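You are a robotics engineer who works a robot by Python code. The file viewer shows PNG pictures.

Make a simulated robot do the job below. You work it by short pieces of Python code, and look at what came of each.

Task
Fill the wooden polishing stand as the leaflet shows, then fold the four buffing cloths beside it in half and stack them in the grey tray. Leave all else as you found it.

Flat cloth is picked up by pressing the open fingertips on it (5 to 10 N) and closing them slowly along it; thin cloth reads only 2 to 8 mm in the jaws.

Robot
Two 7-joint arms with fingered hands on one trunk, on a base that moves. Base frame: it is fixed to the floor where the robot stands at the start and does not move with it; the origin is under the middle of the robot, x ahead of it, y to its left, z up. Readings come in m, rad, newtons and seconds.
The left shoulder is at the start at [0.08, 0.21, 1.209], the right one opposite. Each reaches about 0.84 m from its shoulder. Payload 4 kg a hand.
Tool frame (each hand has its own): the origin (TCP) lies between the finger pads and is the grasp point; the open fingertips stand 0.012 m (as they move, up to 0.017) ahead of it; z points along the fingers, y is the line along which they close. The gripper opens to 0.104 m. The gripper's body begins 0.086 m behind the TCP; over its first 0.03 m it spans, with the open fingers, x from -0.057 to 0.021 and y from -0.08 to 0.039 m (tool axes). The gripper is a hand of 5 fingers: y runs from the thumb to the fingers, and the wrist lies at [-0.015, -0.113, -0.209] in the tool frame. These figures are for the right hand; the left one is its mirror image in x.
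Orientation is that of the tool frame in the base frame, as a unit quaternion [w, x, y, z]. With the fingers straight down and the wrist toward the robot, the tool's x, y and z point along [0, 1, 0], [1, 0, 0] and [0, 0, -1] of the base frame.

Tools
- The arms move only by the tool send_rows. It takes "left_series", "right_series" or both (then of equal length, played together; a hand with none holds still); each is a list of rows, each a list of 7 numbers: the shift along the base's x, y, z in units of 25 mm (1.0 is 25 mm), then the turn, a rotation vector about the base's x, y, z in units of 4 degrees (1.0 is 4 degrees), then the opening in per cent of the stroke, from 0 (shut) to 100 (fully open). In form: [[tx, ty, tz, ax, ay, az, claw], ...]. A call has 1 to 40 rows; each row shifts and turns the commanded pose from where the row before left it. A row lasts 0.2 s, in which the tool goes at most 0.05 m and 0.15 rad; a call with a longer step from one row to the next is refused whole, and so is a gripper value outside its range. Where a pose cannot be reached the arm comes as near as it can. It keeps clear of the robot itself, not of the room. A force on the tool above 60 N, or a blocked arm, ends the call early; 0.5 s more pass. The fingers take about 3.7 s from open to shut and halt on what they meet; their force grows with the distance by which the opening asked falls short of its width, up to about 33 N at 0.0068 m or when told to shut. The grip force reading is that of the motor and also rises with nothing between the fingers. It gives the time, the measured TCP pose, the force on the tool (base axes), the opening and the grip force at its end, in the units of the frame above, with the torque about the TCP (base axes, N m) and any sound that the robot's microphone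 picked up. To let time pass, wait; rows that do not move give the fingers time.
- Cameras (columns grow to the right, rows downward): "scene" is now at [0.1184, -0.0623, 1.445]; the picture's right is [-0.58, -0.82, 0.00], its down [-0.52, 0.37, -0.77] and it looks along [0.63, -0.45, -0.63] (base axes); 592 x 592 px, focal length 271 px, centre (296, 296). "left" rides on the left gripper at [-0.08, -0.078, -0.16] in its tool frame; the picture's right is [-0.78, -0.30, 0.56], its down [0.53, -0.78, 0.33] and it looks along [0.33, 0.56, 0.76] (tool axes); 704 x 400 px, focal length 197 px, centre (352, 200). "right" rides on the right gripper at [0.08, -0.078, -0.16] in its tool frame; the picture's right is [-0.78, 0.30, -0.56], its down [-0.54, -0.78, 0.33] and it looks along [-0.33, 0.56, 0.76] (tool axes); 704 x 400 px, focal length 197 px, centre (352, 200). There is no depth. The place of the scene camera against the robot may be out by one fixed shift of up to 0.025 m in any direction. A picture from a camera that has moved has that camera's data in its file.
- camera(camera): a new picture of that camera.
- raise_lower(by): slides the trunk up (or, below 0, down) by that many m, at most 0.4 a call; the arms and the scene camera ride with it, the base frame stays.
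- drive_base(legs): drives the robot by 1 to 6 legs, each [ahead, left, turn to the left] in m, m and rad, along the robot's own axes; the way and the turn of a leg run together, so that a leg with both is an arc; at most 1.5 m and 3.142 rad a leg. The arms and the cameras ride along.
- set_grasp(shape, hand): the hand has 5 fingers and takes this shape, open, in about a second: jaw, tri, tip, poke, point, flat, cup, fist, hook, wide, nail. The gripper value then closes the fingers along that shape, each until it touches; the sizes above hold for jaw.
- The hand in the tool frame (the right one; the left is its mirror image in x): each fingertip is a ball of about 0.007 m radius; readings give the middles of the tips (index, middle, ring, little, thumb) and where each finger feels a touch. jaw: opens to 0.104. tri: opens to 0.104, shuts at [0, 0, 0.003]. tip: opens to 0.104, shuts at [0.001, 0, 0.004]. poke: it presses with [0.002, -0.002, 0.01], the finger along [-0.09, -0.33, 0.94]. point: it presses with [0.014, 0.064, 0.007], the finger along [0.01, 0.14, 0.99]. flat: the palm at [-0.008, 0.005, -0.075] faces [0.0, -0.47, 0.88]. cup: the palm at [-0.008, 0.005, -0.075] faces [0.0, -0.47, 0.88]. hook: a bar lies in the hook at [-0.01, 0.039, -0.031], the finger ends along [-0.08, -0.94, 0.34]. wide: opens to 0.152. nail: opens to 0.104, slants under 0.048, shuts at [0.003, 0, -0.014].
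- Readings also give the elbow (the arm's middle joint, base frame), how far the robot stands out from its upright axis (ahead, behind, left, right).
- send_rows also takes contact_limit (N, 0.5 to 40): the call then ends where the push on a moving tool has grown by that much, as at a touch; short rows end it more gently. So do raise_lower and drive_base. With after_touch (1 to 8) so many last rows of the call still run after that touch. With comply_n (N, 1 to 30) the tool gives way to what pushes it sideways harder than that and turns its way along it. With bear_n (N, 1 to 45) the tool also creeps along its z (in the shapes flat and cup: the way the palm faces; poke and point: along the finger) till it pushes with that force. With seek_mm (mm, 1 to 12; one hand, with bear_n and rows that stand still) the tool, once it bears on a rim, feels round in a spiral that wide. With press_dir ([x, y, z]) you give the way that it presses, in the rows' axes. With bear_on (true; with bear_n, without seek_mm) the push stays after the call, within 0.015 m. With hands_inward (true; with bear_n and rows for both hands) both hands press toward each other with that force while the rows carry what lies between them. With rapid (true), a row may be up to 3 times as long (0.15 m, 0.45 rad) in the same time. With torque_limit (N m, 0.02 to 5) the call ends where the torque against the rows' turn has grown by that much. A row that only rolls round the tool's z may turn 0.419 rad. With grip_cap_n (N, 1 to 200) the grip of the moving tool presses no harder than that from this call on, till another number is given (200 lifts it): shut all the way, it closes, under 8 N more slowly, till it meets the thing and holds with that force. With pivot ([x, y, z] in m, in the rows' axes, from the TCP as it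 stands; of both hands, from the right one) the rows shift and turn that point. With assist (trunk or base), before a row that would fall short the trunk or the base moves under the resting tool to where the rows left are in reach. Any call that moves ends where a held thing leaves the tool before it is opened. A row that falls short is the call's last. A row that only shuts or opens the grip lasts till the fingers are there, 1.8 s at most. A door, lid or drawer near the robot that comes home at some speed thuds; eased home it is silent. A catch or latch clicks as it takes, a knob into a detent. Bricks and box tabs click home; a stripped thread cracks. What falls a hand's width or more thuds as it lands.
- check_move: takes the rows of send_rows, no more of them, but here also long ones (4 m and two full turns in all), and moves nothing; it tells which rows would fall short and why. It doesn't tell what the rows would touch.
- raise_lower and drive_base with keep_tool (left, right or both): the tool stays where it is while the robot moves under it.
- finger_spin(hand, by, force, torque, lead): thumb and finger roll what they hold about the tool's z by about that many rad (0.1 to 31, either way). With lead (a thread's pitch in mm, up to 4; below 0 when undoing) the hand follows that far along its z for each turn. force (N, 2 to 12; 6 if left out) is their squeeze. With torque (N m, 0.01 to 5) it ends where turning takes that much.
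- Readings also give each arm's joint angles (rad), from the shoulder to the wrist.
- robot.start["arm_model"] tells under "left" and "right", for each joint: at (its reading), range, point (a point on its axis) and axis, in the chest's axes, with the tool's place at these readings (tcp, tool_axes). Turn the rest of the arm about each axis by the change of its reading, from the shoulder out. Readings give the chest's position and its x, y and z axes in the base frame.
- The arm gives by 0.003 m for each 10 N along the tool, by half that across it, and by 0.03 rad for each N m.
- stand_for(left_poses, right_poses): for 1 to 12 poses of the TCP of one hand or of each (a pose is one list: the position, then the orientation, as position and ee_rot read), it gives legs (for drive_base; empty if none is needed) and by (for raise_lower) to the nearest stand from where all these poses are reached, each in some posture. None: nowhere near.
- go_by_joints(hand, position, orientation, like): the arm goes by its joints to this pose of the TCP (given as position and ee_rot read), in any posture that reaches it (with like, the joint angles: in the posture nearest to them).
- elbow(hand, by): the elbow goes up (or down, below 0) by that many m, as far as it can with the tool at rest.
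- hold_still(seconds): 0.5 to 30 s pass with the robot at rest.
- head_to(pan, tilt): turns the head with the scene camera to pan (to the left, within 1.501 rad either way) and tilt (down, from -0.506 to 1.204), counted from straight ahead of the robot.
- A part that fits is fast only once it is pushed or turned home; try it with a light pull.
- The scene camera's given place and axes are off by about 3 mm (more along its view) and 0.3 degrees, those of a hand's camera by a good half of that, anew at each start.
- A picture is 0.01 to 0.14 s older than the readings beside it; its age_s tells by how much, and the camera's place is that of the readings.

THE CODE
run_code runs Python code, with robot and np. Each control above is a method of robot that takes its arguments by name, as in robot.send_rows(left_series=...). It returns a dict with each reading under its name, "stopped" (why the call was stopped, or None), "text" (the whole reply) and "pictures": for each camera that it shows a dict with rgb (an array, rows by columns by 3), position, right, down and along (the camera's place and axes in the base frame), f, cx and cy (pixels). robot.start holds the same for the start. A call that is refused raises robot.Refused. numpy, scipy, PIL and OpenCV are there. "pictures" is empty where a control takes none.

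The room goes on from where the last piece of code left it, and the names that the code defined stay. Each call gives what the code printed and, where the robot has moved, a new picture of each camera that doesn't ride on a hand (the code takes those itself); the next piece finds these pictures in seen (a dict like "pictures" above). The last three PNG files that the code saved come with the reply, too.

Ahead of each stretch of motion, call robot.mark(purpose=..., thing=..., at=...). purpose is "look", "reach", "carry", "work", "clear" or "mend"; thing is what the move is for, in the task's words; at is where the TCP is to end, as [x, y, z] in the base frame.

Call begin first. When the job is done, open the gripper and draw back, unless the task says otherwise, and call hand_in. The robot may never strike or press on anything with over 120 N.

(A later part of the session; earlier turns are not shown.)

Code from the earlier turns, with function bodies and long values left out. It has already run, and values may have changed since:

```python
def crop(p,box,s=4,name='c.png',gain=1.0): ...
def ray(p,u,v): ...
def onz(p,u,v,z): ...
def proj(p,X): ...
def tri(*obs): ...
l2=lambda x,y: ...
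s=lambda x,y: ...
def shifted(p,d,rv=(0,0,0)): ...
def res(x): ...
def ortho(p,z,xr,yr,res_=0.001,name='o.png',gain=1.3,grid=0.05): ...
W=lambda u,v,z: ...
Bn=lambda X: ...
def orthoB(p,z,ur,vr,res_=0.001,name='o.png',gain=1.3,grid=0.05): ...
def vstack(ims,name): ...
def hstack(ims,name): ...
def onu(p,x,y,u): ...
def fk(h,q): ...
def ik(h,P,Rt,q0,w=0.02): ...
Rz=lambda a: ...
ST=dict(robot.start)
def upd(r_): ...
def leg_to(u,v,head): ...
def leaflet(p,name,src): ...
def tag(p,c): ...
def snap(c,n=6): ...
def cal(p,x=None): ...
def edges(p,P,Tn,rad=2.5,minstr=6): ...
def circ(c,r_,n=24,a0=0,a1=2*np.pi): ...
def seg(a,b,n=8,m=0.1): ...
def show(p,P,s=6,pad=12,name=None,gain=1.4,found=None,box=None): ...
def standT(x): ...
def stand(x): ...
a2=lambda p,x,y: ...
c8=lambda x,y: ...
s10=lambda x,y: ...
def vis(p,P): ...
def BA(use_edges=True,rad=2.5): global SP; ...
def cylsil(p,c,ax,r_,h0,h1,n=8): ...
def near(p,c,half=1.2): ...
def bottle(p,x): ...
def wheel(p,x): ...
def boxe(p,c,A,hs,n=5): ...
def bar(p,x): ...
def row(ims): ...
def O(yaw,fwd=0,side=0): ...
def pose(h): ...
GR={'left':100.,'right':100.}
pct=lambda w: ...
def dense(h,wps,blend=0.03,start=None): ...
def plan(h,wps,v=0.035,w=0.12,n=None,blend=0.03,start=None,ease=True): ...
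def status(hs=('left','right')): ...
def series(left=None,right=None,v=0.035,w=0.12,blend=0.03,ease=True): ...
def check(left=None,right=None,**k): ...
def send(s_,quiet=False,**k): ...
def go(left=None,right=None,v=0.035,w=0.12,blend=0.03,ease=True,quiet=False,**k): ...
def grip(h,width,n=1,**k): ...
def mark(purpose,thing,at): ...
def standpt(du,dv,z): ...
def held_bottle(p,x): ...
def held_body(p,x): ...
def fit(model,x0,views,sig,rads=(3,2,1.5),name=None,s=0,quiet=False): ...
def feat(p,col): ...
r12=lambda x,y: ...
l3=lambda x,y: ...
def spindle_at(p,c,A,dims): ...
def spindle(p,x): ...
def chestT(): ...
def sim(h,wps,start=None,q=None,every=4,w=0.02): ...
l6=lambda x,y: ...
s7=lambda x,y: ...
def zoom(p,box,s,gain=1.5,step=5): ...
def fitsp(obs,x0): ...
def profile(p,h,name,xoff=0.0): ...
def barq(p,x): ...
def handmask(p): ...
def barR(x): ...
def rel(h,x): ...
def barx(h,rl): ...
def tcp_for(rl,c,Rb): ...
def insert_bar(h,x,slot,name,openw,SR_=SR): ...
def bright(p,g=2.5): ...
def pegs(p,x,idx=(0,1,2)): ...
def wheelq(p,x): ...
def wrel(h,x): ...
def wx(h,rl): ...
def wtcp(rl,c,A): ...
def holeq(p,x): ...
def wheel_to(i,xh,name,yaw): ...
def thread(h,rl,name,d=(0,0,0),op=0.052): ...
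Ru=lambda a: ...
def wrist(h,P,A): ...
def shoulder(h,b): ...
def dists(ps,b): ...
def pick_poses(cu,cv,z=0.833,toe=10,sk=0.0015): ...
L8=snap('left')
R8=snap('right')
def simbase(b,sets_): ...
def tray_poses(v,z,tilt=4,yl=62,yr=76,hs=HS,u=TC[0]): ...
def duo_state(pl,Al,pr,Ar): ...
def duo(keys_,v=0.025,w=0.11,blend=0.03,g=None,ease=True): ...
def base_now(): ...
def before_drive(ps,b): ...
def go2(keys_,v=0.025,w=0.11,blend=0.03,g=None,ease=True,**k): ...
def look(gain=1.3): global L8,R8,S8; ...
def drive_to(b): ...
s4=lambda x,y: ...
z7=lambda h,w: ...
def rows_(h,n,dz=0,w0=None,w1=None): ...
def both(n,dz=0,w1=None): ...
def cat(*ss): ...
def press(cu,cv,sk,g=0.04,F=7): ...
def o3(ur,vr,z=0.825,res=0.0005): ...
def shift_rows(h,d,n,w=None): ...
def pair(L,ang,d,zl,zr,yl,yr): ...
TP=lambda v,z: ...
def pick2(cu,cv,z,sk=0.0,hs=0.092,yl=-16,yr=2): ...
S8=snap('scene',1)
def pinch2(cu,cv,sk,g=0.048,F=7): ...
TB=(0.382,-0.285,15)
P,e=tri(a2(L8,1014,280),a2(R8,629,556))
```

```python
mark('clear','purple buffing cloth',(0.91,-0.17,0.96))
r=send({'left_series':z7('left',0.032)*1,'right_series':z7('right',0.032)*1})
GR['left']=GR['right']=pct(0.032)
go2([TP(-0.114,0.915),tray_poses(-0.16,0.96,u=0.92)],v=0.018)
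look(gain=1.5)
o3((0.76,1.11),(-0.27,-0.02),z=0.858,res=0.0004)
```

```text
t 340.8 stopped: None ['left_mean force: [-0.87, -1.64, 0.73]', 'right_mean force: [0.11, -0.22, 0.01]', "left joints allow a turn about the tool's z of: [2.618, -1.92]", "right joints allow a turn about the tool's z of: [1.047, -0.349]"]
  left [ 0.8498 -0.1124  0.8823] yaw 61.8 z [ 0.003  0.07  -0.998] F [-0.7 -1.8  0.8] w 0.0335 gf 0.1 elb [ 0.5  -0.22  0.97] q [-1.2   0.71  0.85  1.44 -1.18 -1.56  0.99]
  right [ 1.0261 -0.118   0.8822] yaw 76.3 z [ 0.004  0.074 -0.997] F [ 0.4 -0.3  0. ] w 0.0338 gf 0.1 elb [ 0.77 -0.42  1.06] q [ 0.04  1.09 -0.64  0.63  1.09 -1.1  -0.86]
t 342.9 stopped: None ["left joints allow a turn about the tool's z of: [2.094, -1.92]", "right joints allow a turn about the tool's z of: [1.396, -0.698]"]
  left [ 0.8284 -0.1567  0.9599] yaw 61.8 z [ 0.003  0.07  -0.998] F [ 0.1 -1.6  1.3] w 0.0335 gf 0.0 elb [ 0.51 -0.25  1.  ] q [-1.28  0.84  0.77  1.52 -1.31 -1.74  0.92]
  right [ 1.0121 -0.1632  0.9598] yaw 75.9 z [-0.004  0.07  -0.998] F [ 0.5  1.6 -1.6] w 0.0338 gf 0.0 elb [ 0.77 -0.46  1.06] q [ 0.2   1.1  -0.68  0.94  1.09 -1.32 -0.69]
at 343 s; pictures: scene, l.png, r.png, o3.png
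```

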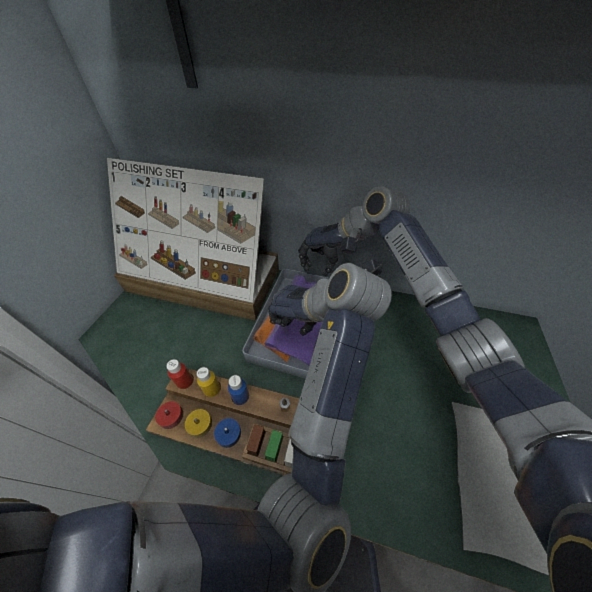

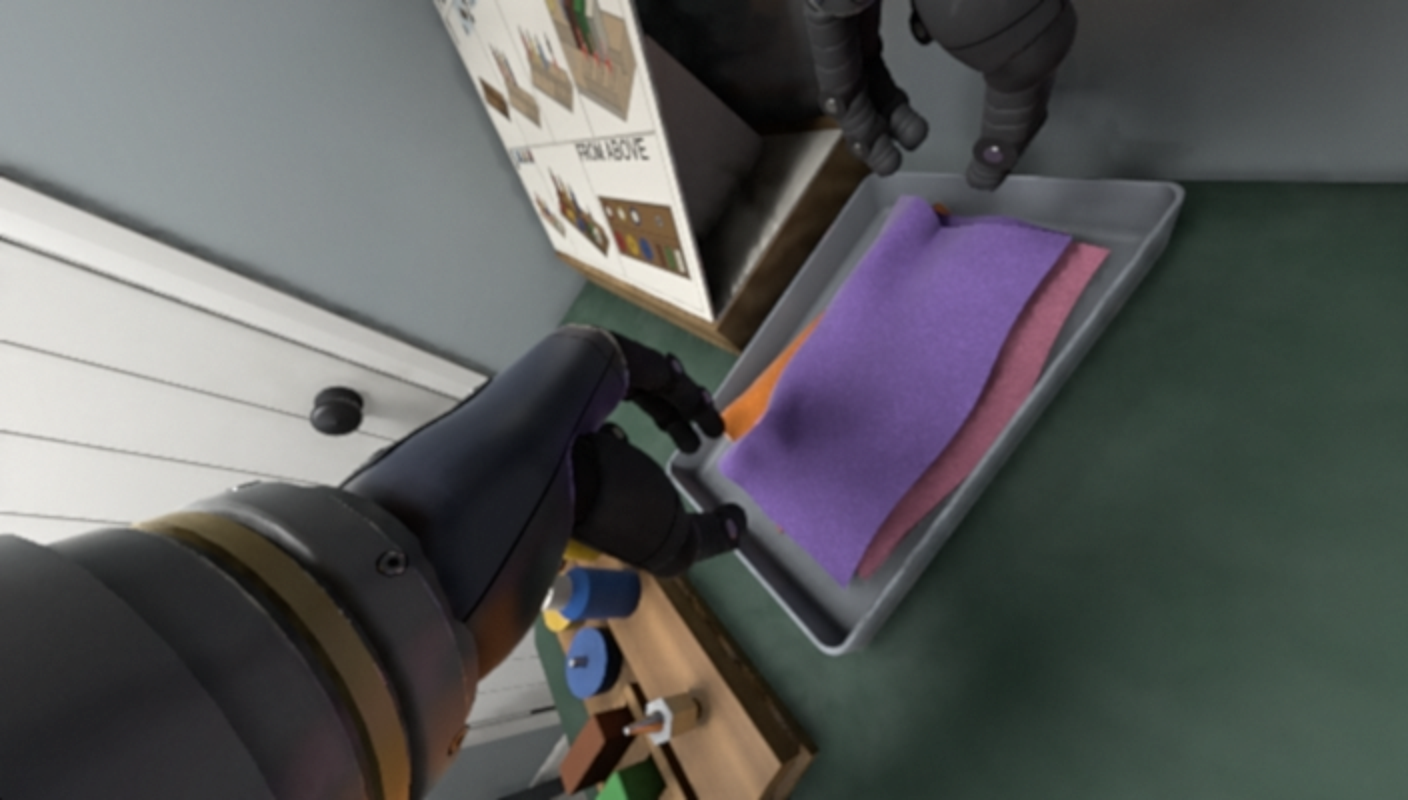

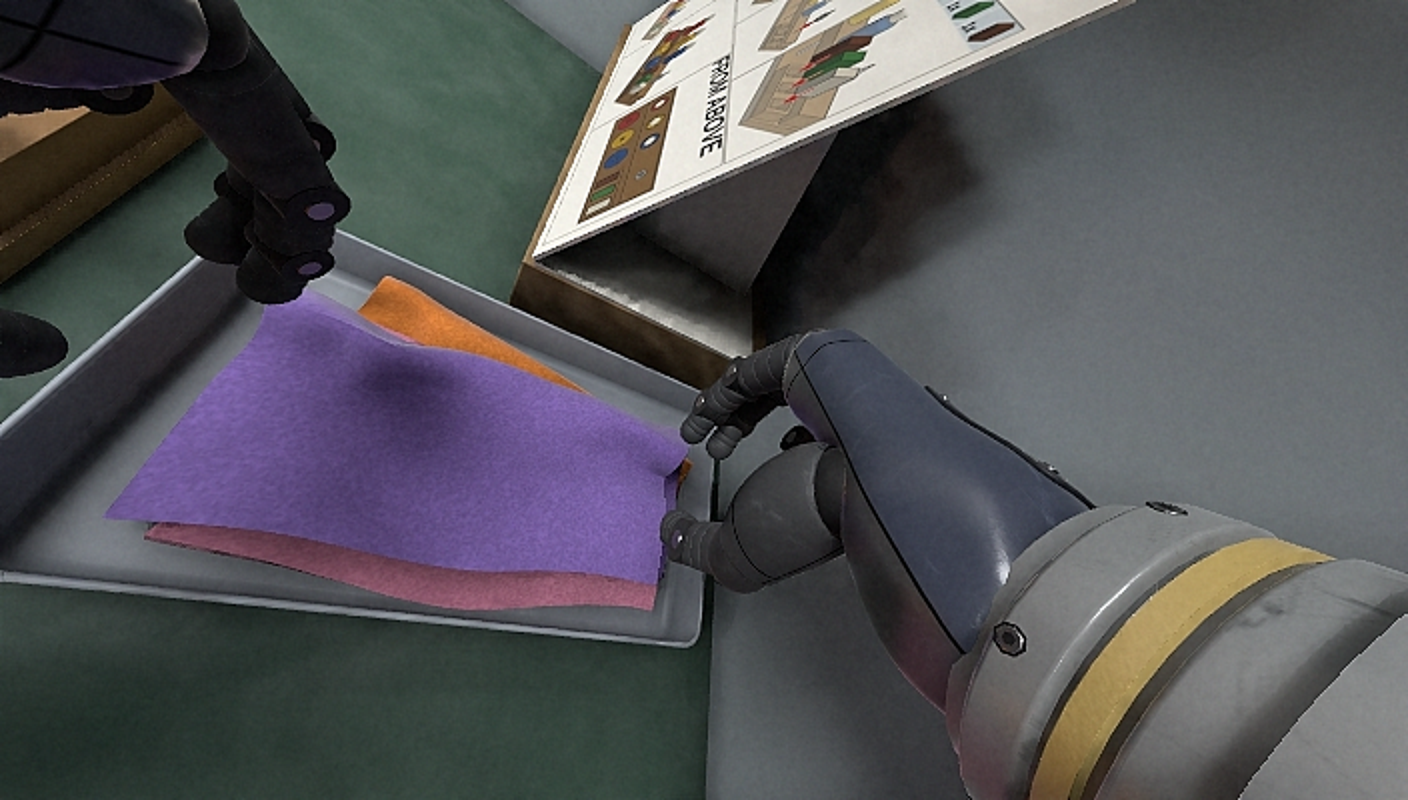

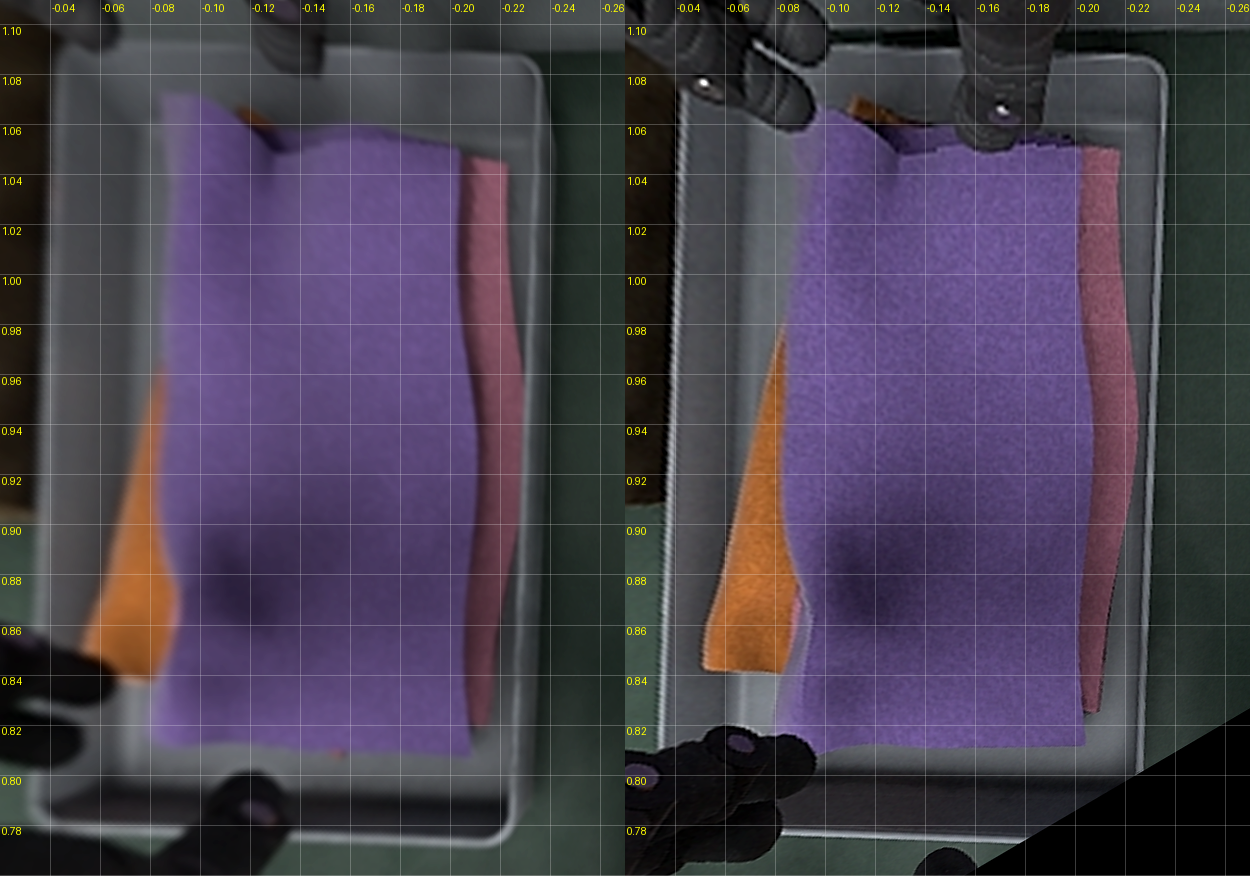

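```python
mark('reach','white buffing cloth',(0.683,-0.651,0.834))
drive_to((0.28,-0.40,-15))
go2([pick2(0.684,-0.651,0.89)],g=0.046,v=0.03,w=0.12)
look(gain=1.1)
o3((0.52,0.84),(-0.81,-0.49))
```

```text
t 345.3 stopped: None []
  left [ 0.729  -0.5063  0.9596] yaw 32.0 z [ 0.035  0.06  -0.998] F [-0.4 -0.1  0.2] w 0.0335 gf 0.1 elb [ 0.4  -0.43  1.  ] q [-1.28  0.85  0.77  1.51 -1.31 -1.75  0.92]
  right [ 0.8846 -0.6032  0.9595] yaw 46.0 z [ 0.031  0.062 -0.998] F [ 1.3 -0.1 -0.8] w 0.0338 gf 0.0 elb [ 0.53 -0.75  1.06] q [ 0.2   1.1  -0.68  0.94  1.09 -1.32 -0.69]
base [  0.276  -0.396 -14.786]
t 347.9 stopped: None ["left joints allow a turn about the tool's z of: [1.92, -2.618]", "right joints allow a turn about the tool's z of: [1.396, -3.316]"]
  left [ 0.684  -0.5583  0.89  ] yaw -16.1 z [-0.004  0.001 -1.   ] F [ 0.8 -1.6  2.1] w 0.0451 gf 0.1 elb [ 0.38 -0.35  0.94] q [-1.42  0.53  0.83  1.73 -0.69 -1.46  0.38]
  right [ 0.6834 -0.742   0.8905] yaw 2.0 z [ 0.004  0.002 -1.   ] F [1.9 0.4 0.3] w 0.0456 gf 0.0 elb [ 0.33 -0.71  0.92] q [ 0.87  0.37 -0.78  1.88  0.46 -1.49 -0.22]
at 348 s; pictures: scene, l.png, r.png, o3.png
```

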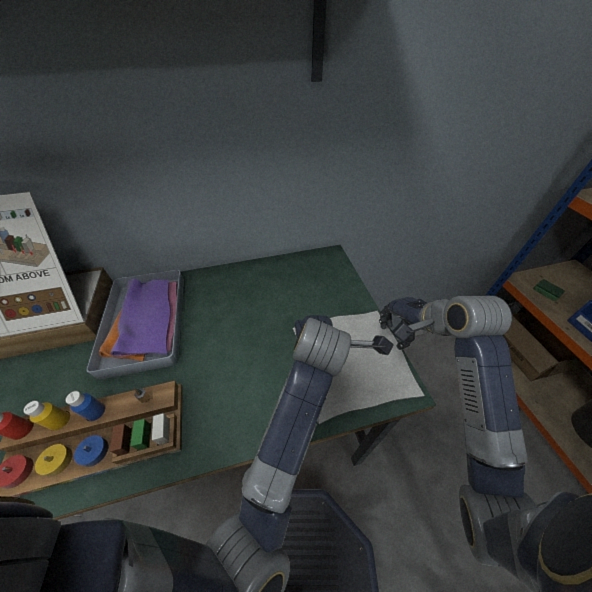

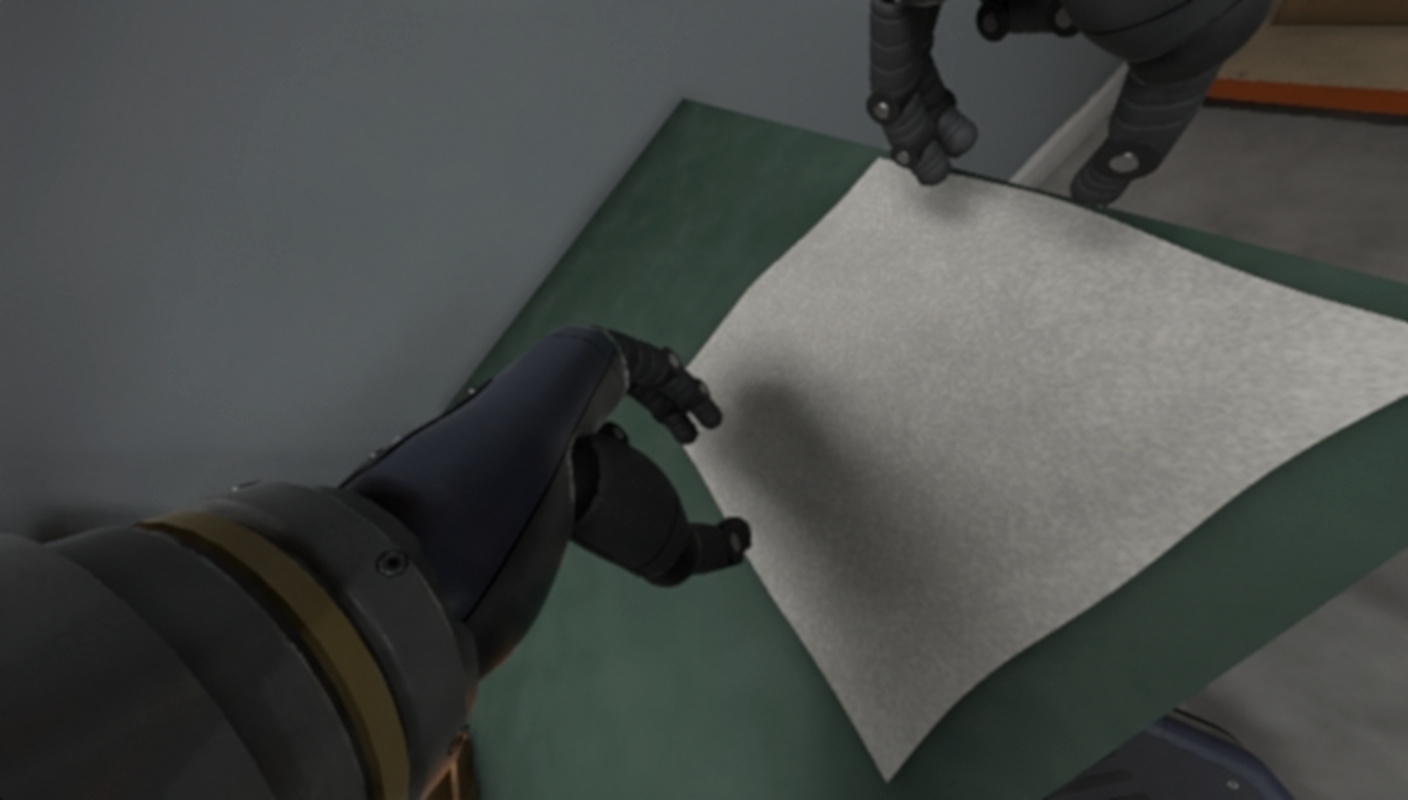

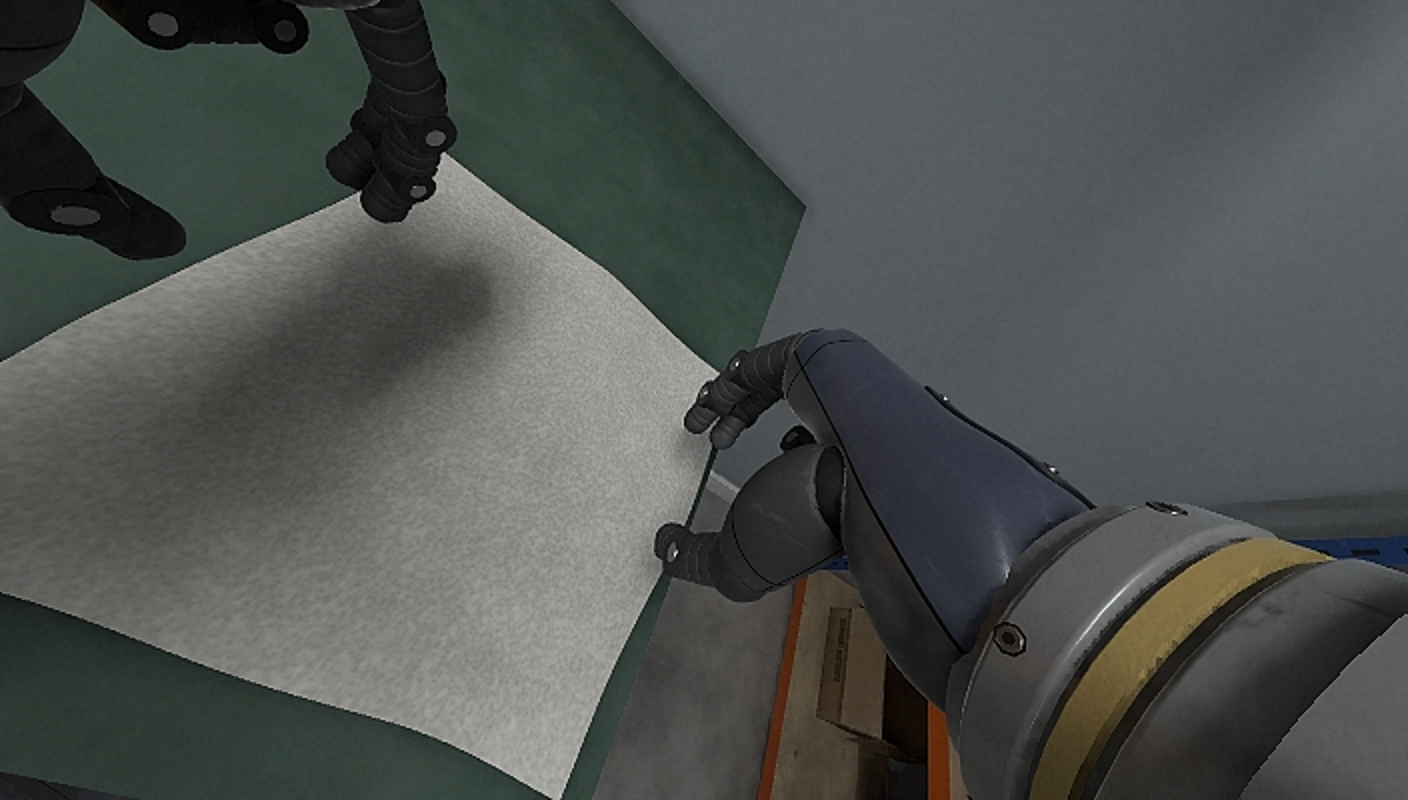

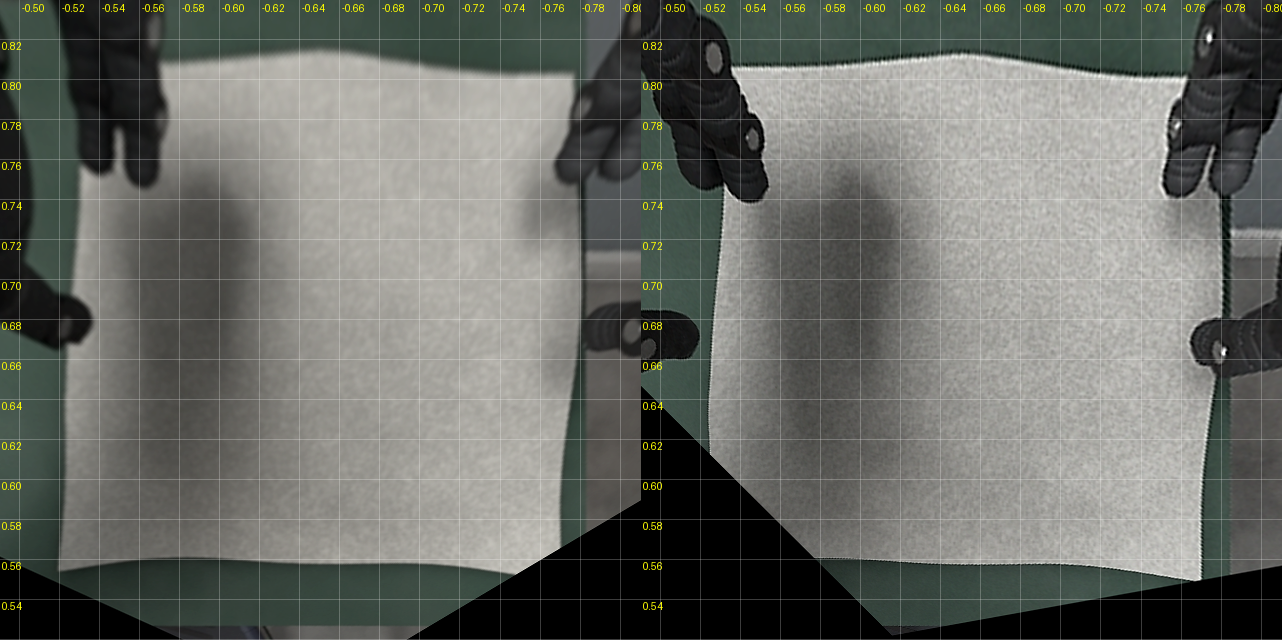

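```python
pp=pick2(0.6805,-0.6525,0.842,sk=0.002)
pp['left']=(pp['left'][0],O(-14,-2,0)); pp['right']=(pp['right'][0],O(3,-1,0))
go2([pp],g=0.049,v=0.02)
send(cat(both(2,dz=-0.006),both(8)),bear_n=7)
print(ST['left_fingertips'],ST['right_fingertips'])
r=send(cat(both(10,w1=0),{'left_series':[[0]*7]*2,'right_series':[[0]*7]*2}),bear_n=7,grip_cap_n=16)
GR['left']=GR['right']=0
print(ST['left_fingertips'],ST['right_fingertips'])
look(gain=1.2)
o3((0.52,0.84),(-0.81,-0.49))
```

```text
t 349.4 stopped: None ["left joints allow a turn about the tool's z of: [3.84, -2.443]", "right joints allow a turn about the tool's z of: [1.745, -3.142]"]
  left [ 0.682  -0.5604  0.8421] yaw -14.1 z [-0.03   0.012 -0.999] F [-0.4 -1.2  1. ] w 0.0478 gf 0.1 elb [ 0.38 -0.33  0.94] q [-1.44  0.46  0.85  1.63 -0.66 -1.38  0.5 ]
  right [ 0.6789 -0.7446  0.8409] yaw 3.0 z [-0.021 -0.005 -1.   ] F [ 0.3 -0.2  1.8] w 0.0481 gf 0.1 elb [ 0.31 -0.69  0.92] q [ 0.91  0.27 -0.79  1.8   0.42 -1.39 -0.34]
t 351.9 stopped: None ['left_mean force: [-0.69, -0.47, 5.75]', 'right_mean force: [-0.48, 0.34, 5.99]', "left joints allow a turn about the tool's z of: [3.84, -2.443]", "right joints allow a turn about the tool's z of: [1.745, -3.142]"]
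  left [ 0.6817 -0.5614  0.8345] yaw -14.1 z [-0.023  0.005 -1.   ] F [-0.9 -0.7  6.9] w 0.0485 gf 0.0 elb [ 0.38 -0.33  0.93] q [-1.44  0.44  0.85  1.61 -0.66 -1.35  0.52]
  right [ 0.6789 -0.7449  0.8349] yaw 3.1 z [-0.013 -0.005 -1.   ] F [-0.4  0.3  7.2] w 0.0479 gf 0.0 elb [ 0.31 -0.68  0.92] q [ 0.91  0.25 -0.79  1.78  0.41 -1.36 -0.36]
[[-0.0089, 0.0309, 0.004], [0.009, 0.0313, 0.0038], [0.025, -0.007, -0.0548], [0.0371, -0.0084, -0.0609], [0.0001, -0.0335, 0.0026]] [[0.0082, 0.0306, 0.004], [-0.0093, 0.0317, 0.004], [-0.0247, -0.0077, -0.054], [-0.0361, -0.0084, -0.0615], [0.0001, -0.0319, 0.0038]]
t 353.2 stopped: stopped in row 2 (left hand): the held thing left the tool; the commanded pose is now the measured one ['left_mean force: [2.11, -2.78, 4.12]', 'right_mean force: [2.88, -0.73, 3.47]', "left joints allow a turn about the tool's z of: [3.84, -2.443]", "right joints allow a turn about the tool's z of: [1.745, -3.142]", 'stopped in row 2 (left hand): the held thing left the tool; the commanded pose is now the measured one']
  left [ 0.6824 -0.5616  0.8344] yaw -14.1 z [-0.024  0.006 -1.   ] F [-1.5  1.2  5.6] w 0.0381 gf 0.0 elb [ 0.38 -0.33  0.93] q [-1.44  0.44  0.85  1.61 -0.66 -1.35  0.52]
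  right [ 0.6797 -0.7441  0.8349] yaw 3.0 z [-0.012 -0.004 -1.   ] F [ 2.1 -0.3  0. ] w 0.0247 gf 5.2 elb [ 0.31 -0.68  0.92] q [ 0.91  0.25 -0.79  1.78  0.41 -1.36 -0.35]
[[-0.009, 0.0266, 0.004], [0.0094, 0.0268, 0.0034], [0.0248, -0.0061, -0.0552], [0.0362, -0.0085, -0.0622], [-0.0005, -0.0279, 0.0029]] [[0.008, 0.0188, 0.0029], [-0.0086, 0.0177, 0.0028], [-0.0246, -0.0055, -0.063], [-0.0364, -0.0074, -0.0697], [0.0019, -0.0145, 0.0018]]
at 353 s; pictures: scene, l.png, r.png, o3.png
```

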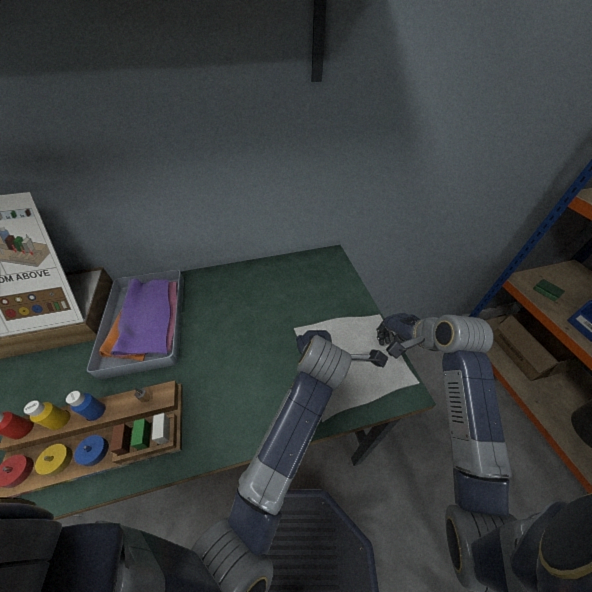

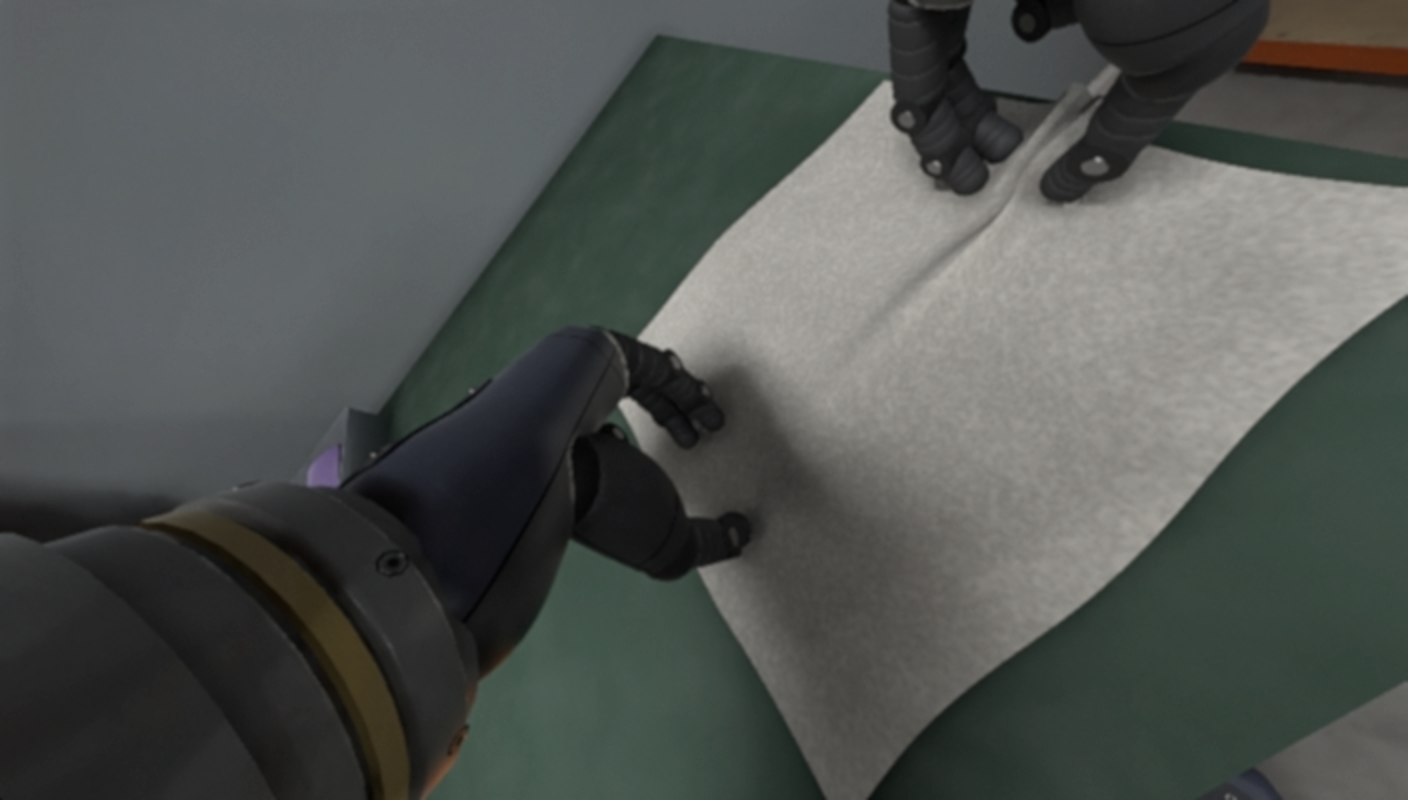

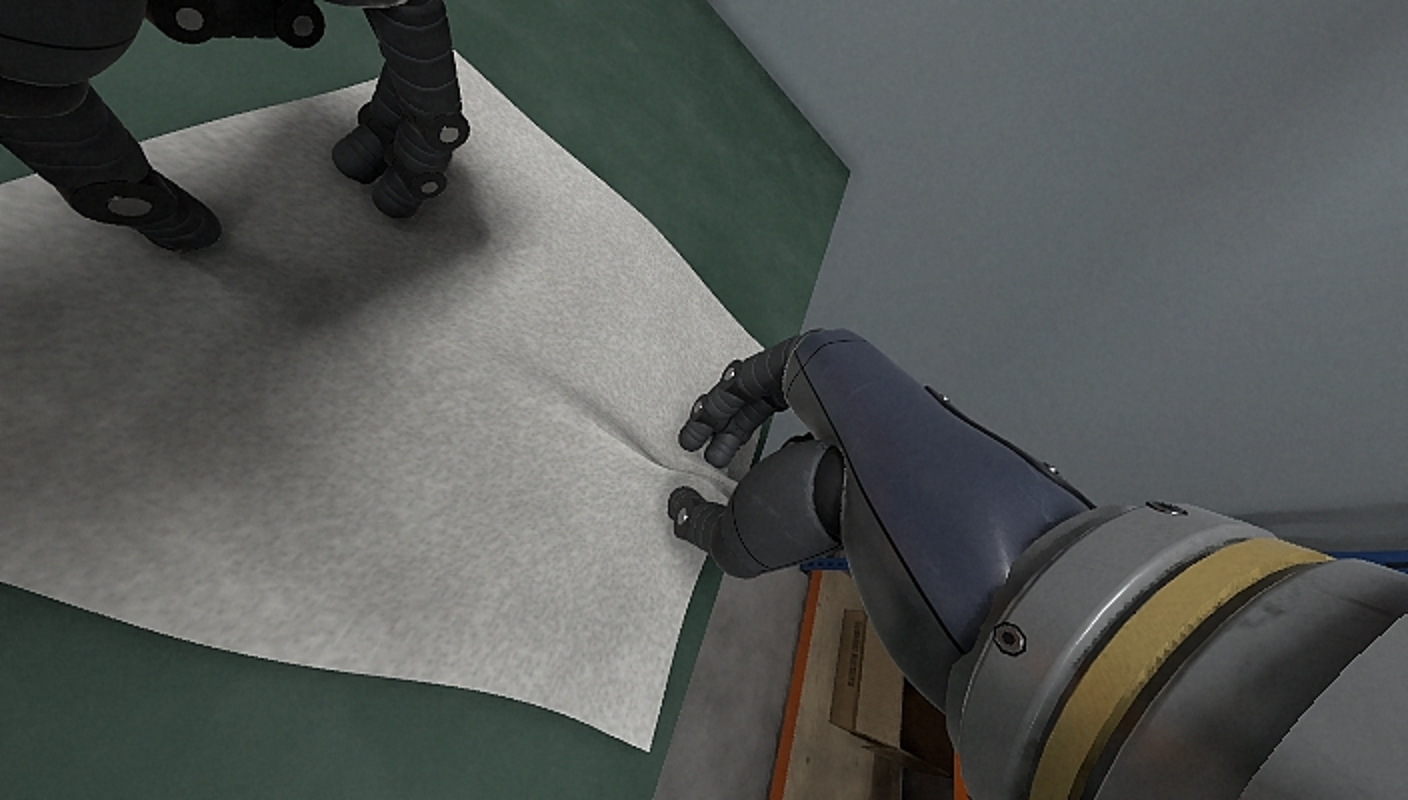

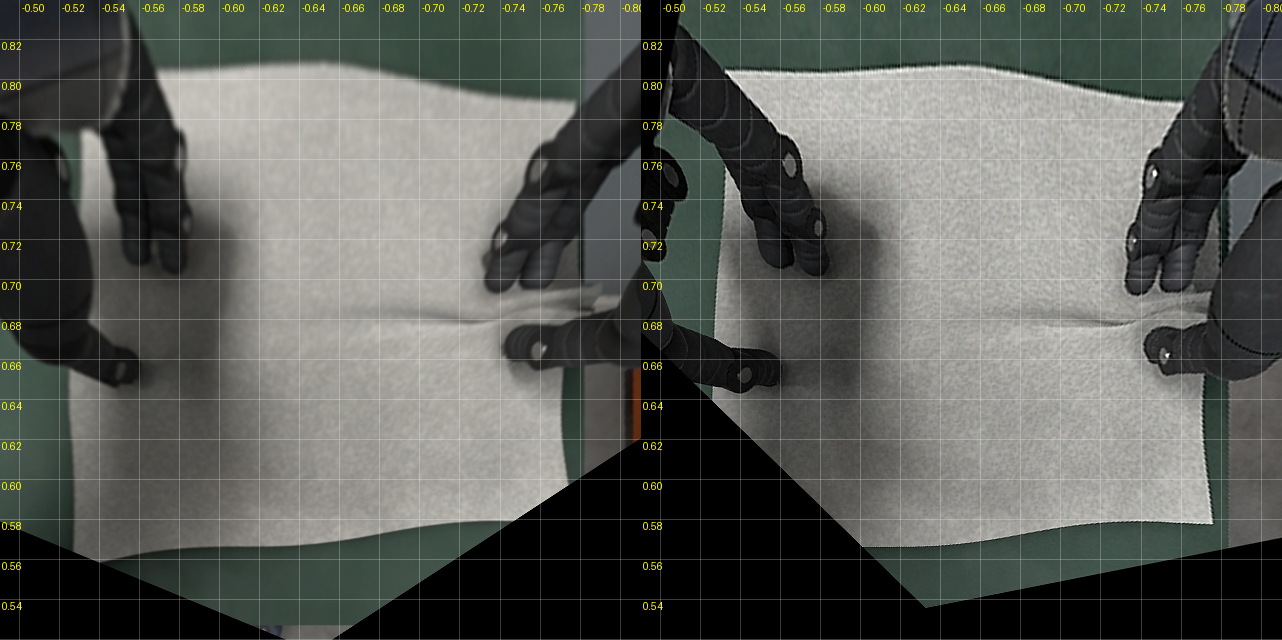

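```python
GR['left']=pct(0.038);GR['right']=pct(0.022)
r=send(cat(both(3),both(8,w1=0),{'left_series':[[0]*7]*2,'right_series':[[0]*7]*2}),bear_n=7)
if not ST['stopped']: GR['left']=GR['right']=0
print(ST['left_fingertips'],ST['right_fingertips'])
look(gain=1.2)
o3((0.52,0.84),(-0.81,-0.49))
```

```text
t 354.7 stopped: stopped in row 1 (left hand): the held thing left the tool; the commanded pose is now the measured one ["left joints allow a turn about the tool's z of: [3.84, -2.443]", "right joints allow a turn about the tool's z of: [1.745, -3.142]", 'stopped in row 1 (left hand): the held thing left the tool; the commanded pose is now the measured one']
  left [ 0.6833 -0.5614  0.8339] yaw -14.1 z [-0.02   0.005 -1.   ] F [-2.7  1.3  6.5] w 0.0384 gf 0.0 elb [ 0.38 -0.33  0.93] q [-1.44  0.44  0.85  1.61 -0.66 -1.35  0.52]
  right [ 0.6808 -0.7441  0.8351] yaw 3.1 z [-0.004 -0.002 -1.   ] F [1.3 0.4 3.2] w 0.0179 gf 1.4 elb [ 0.31 -0.68  0.92] q [ 0.91  0.25 -0.79  1.78  0.42 -1.35 -0.36]
[[-0.0091, 0.0259, 0.0046], [0.0083, 0.0249, 0.0039], [0.0247, -0.0075, -0.0553], [0.036, -0.0086, -0.0623], [-0.0005, -0.0279, 0.0029]] [[0.0094, 0.0176, 0.0039], [-0.0089, 0.0151, 0.003], [-0.0244, -0.0059, -0.0577], [-0.0358, -0.0076, -0.0646], [0.001, -0.0139, 0.0032]]
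at 355 s; pictures: scene, l.png, r.png, o3.png
```

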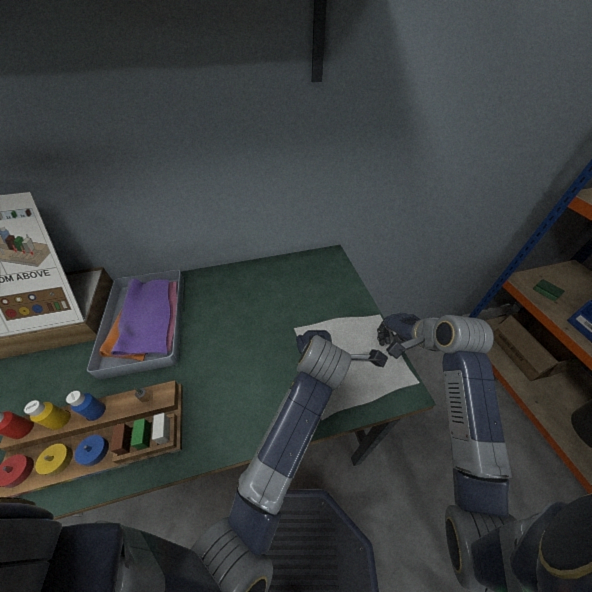

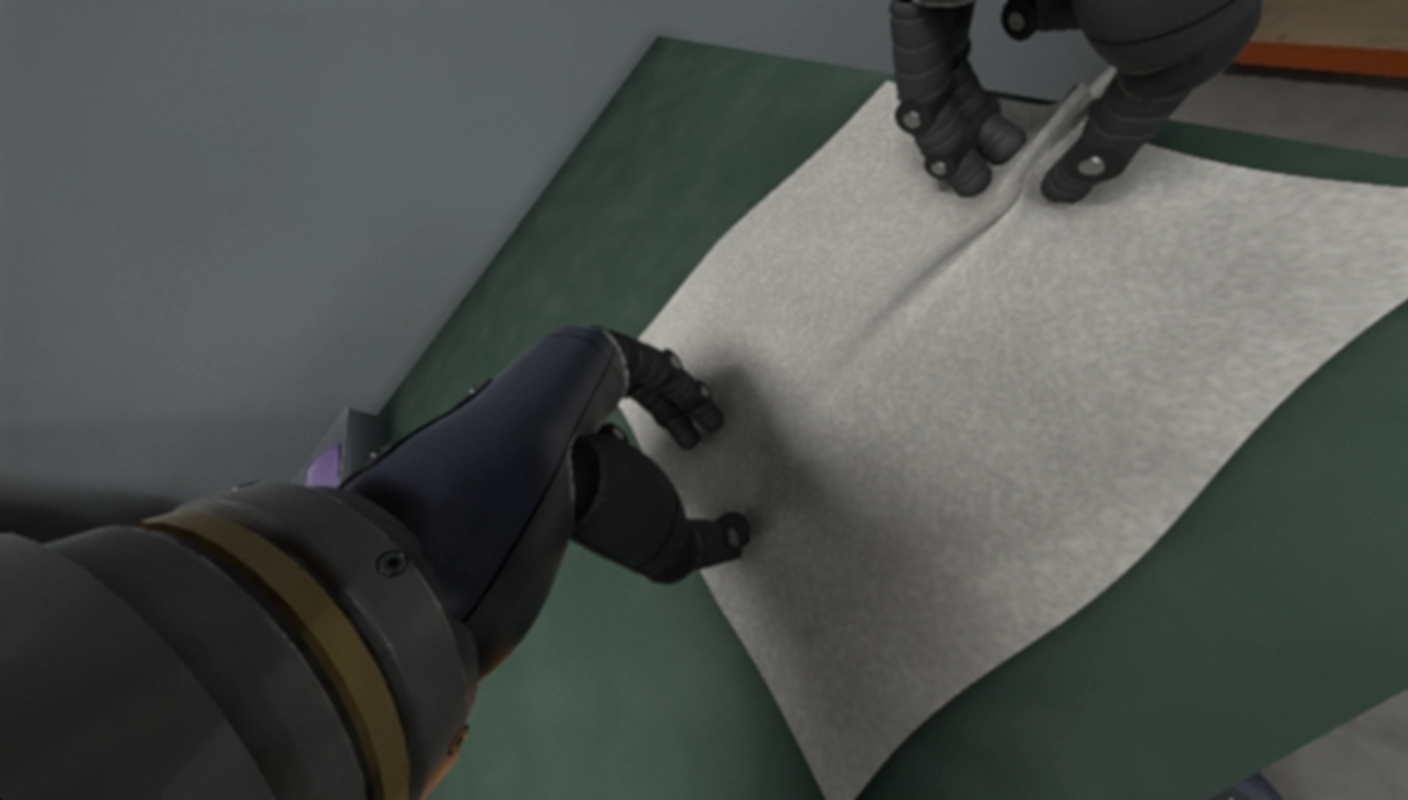

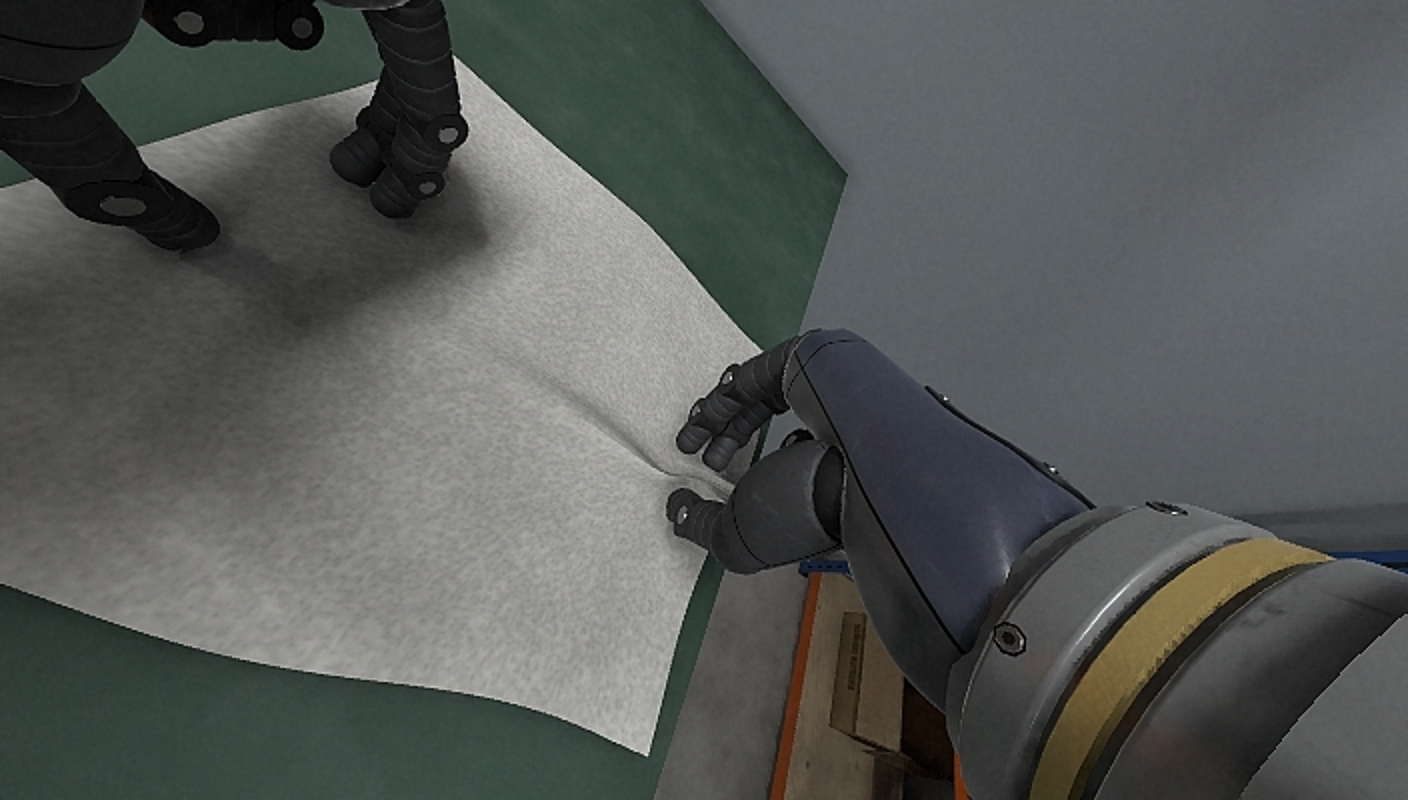

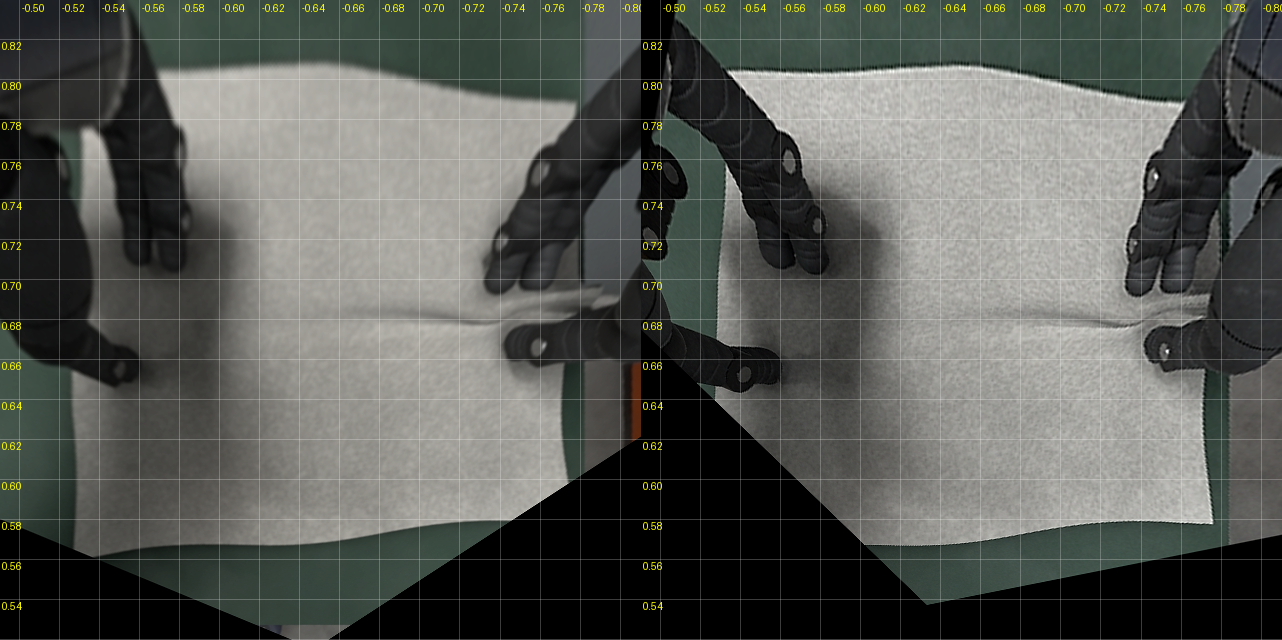

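```python
r=send({'left_series':[[0]*7]*6,'right_series':[[0]*7]*6},bear_n=7)
GR['left']=GR['right']=0
print(ST['left_fingertips'],ST['right_fingertips'])
look(gain=1.3)
o3((0.52,0.84),(-0.81,-0.49))
```

```text
t 361.4 stopped: None ['left_mean force: [0.53, -1.37, 6.81]', 'right_mean force: [-0.38, 1.44, 6.81]', "left joints allow a turn about the tool's z of: [3.84, -2.443]", "right joints allow a turn about the tool's z of: [1.745, -3.142]"]
  left [ 0.6839 -0.5622  0.8341] yaw -14.1 z [-0.016  0.001 -1.   ] F [ 0.8 -1.8  6.9] w 0.0367 gf 0.1 elb [ 0.38 -0.33  0.93] q [-1.44  0.44  0.84  1.61 -0.65 -1.34  0.52]
  right [ 0.6814 -0.7436  0.834 ] yaw 3.2 z [-0.001 -0.002 -1.   ] F [-0.5  1.2  6.7] w 0.0116 gf 16.1 elb [ 0.31 -0.68  0.92] q [ 0.91  0.25 -0.79  1.78  0.42 -1.35 -0.36]
[[-0.0091, 0.0259, 0.0046], [0.0089, 0.0265, 0.0042], [0.0241, -0.0069, -0.0542], [0.036, -0.0086, -0.0623], [-0.0009, -0.0258, 0.0037]] [[0.0083, 0.0092, 0.0025], [-0.0093, 0.0113, 0.0025], [-0.0253, -0.0046, -0.0654], [-0.0373, -0.0045, -0.0705], [0.0, -0.0082, 0.0011]]
at 361 s; pictures: scene, l.png, r.png, o3.png
```

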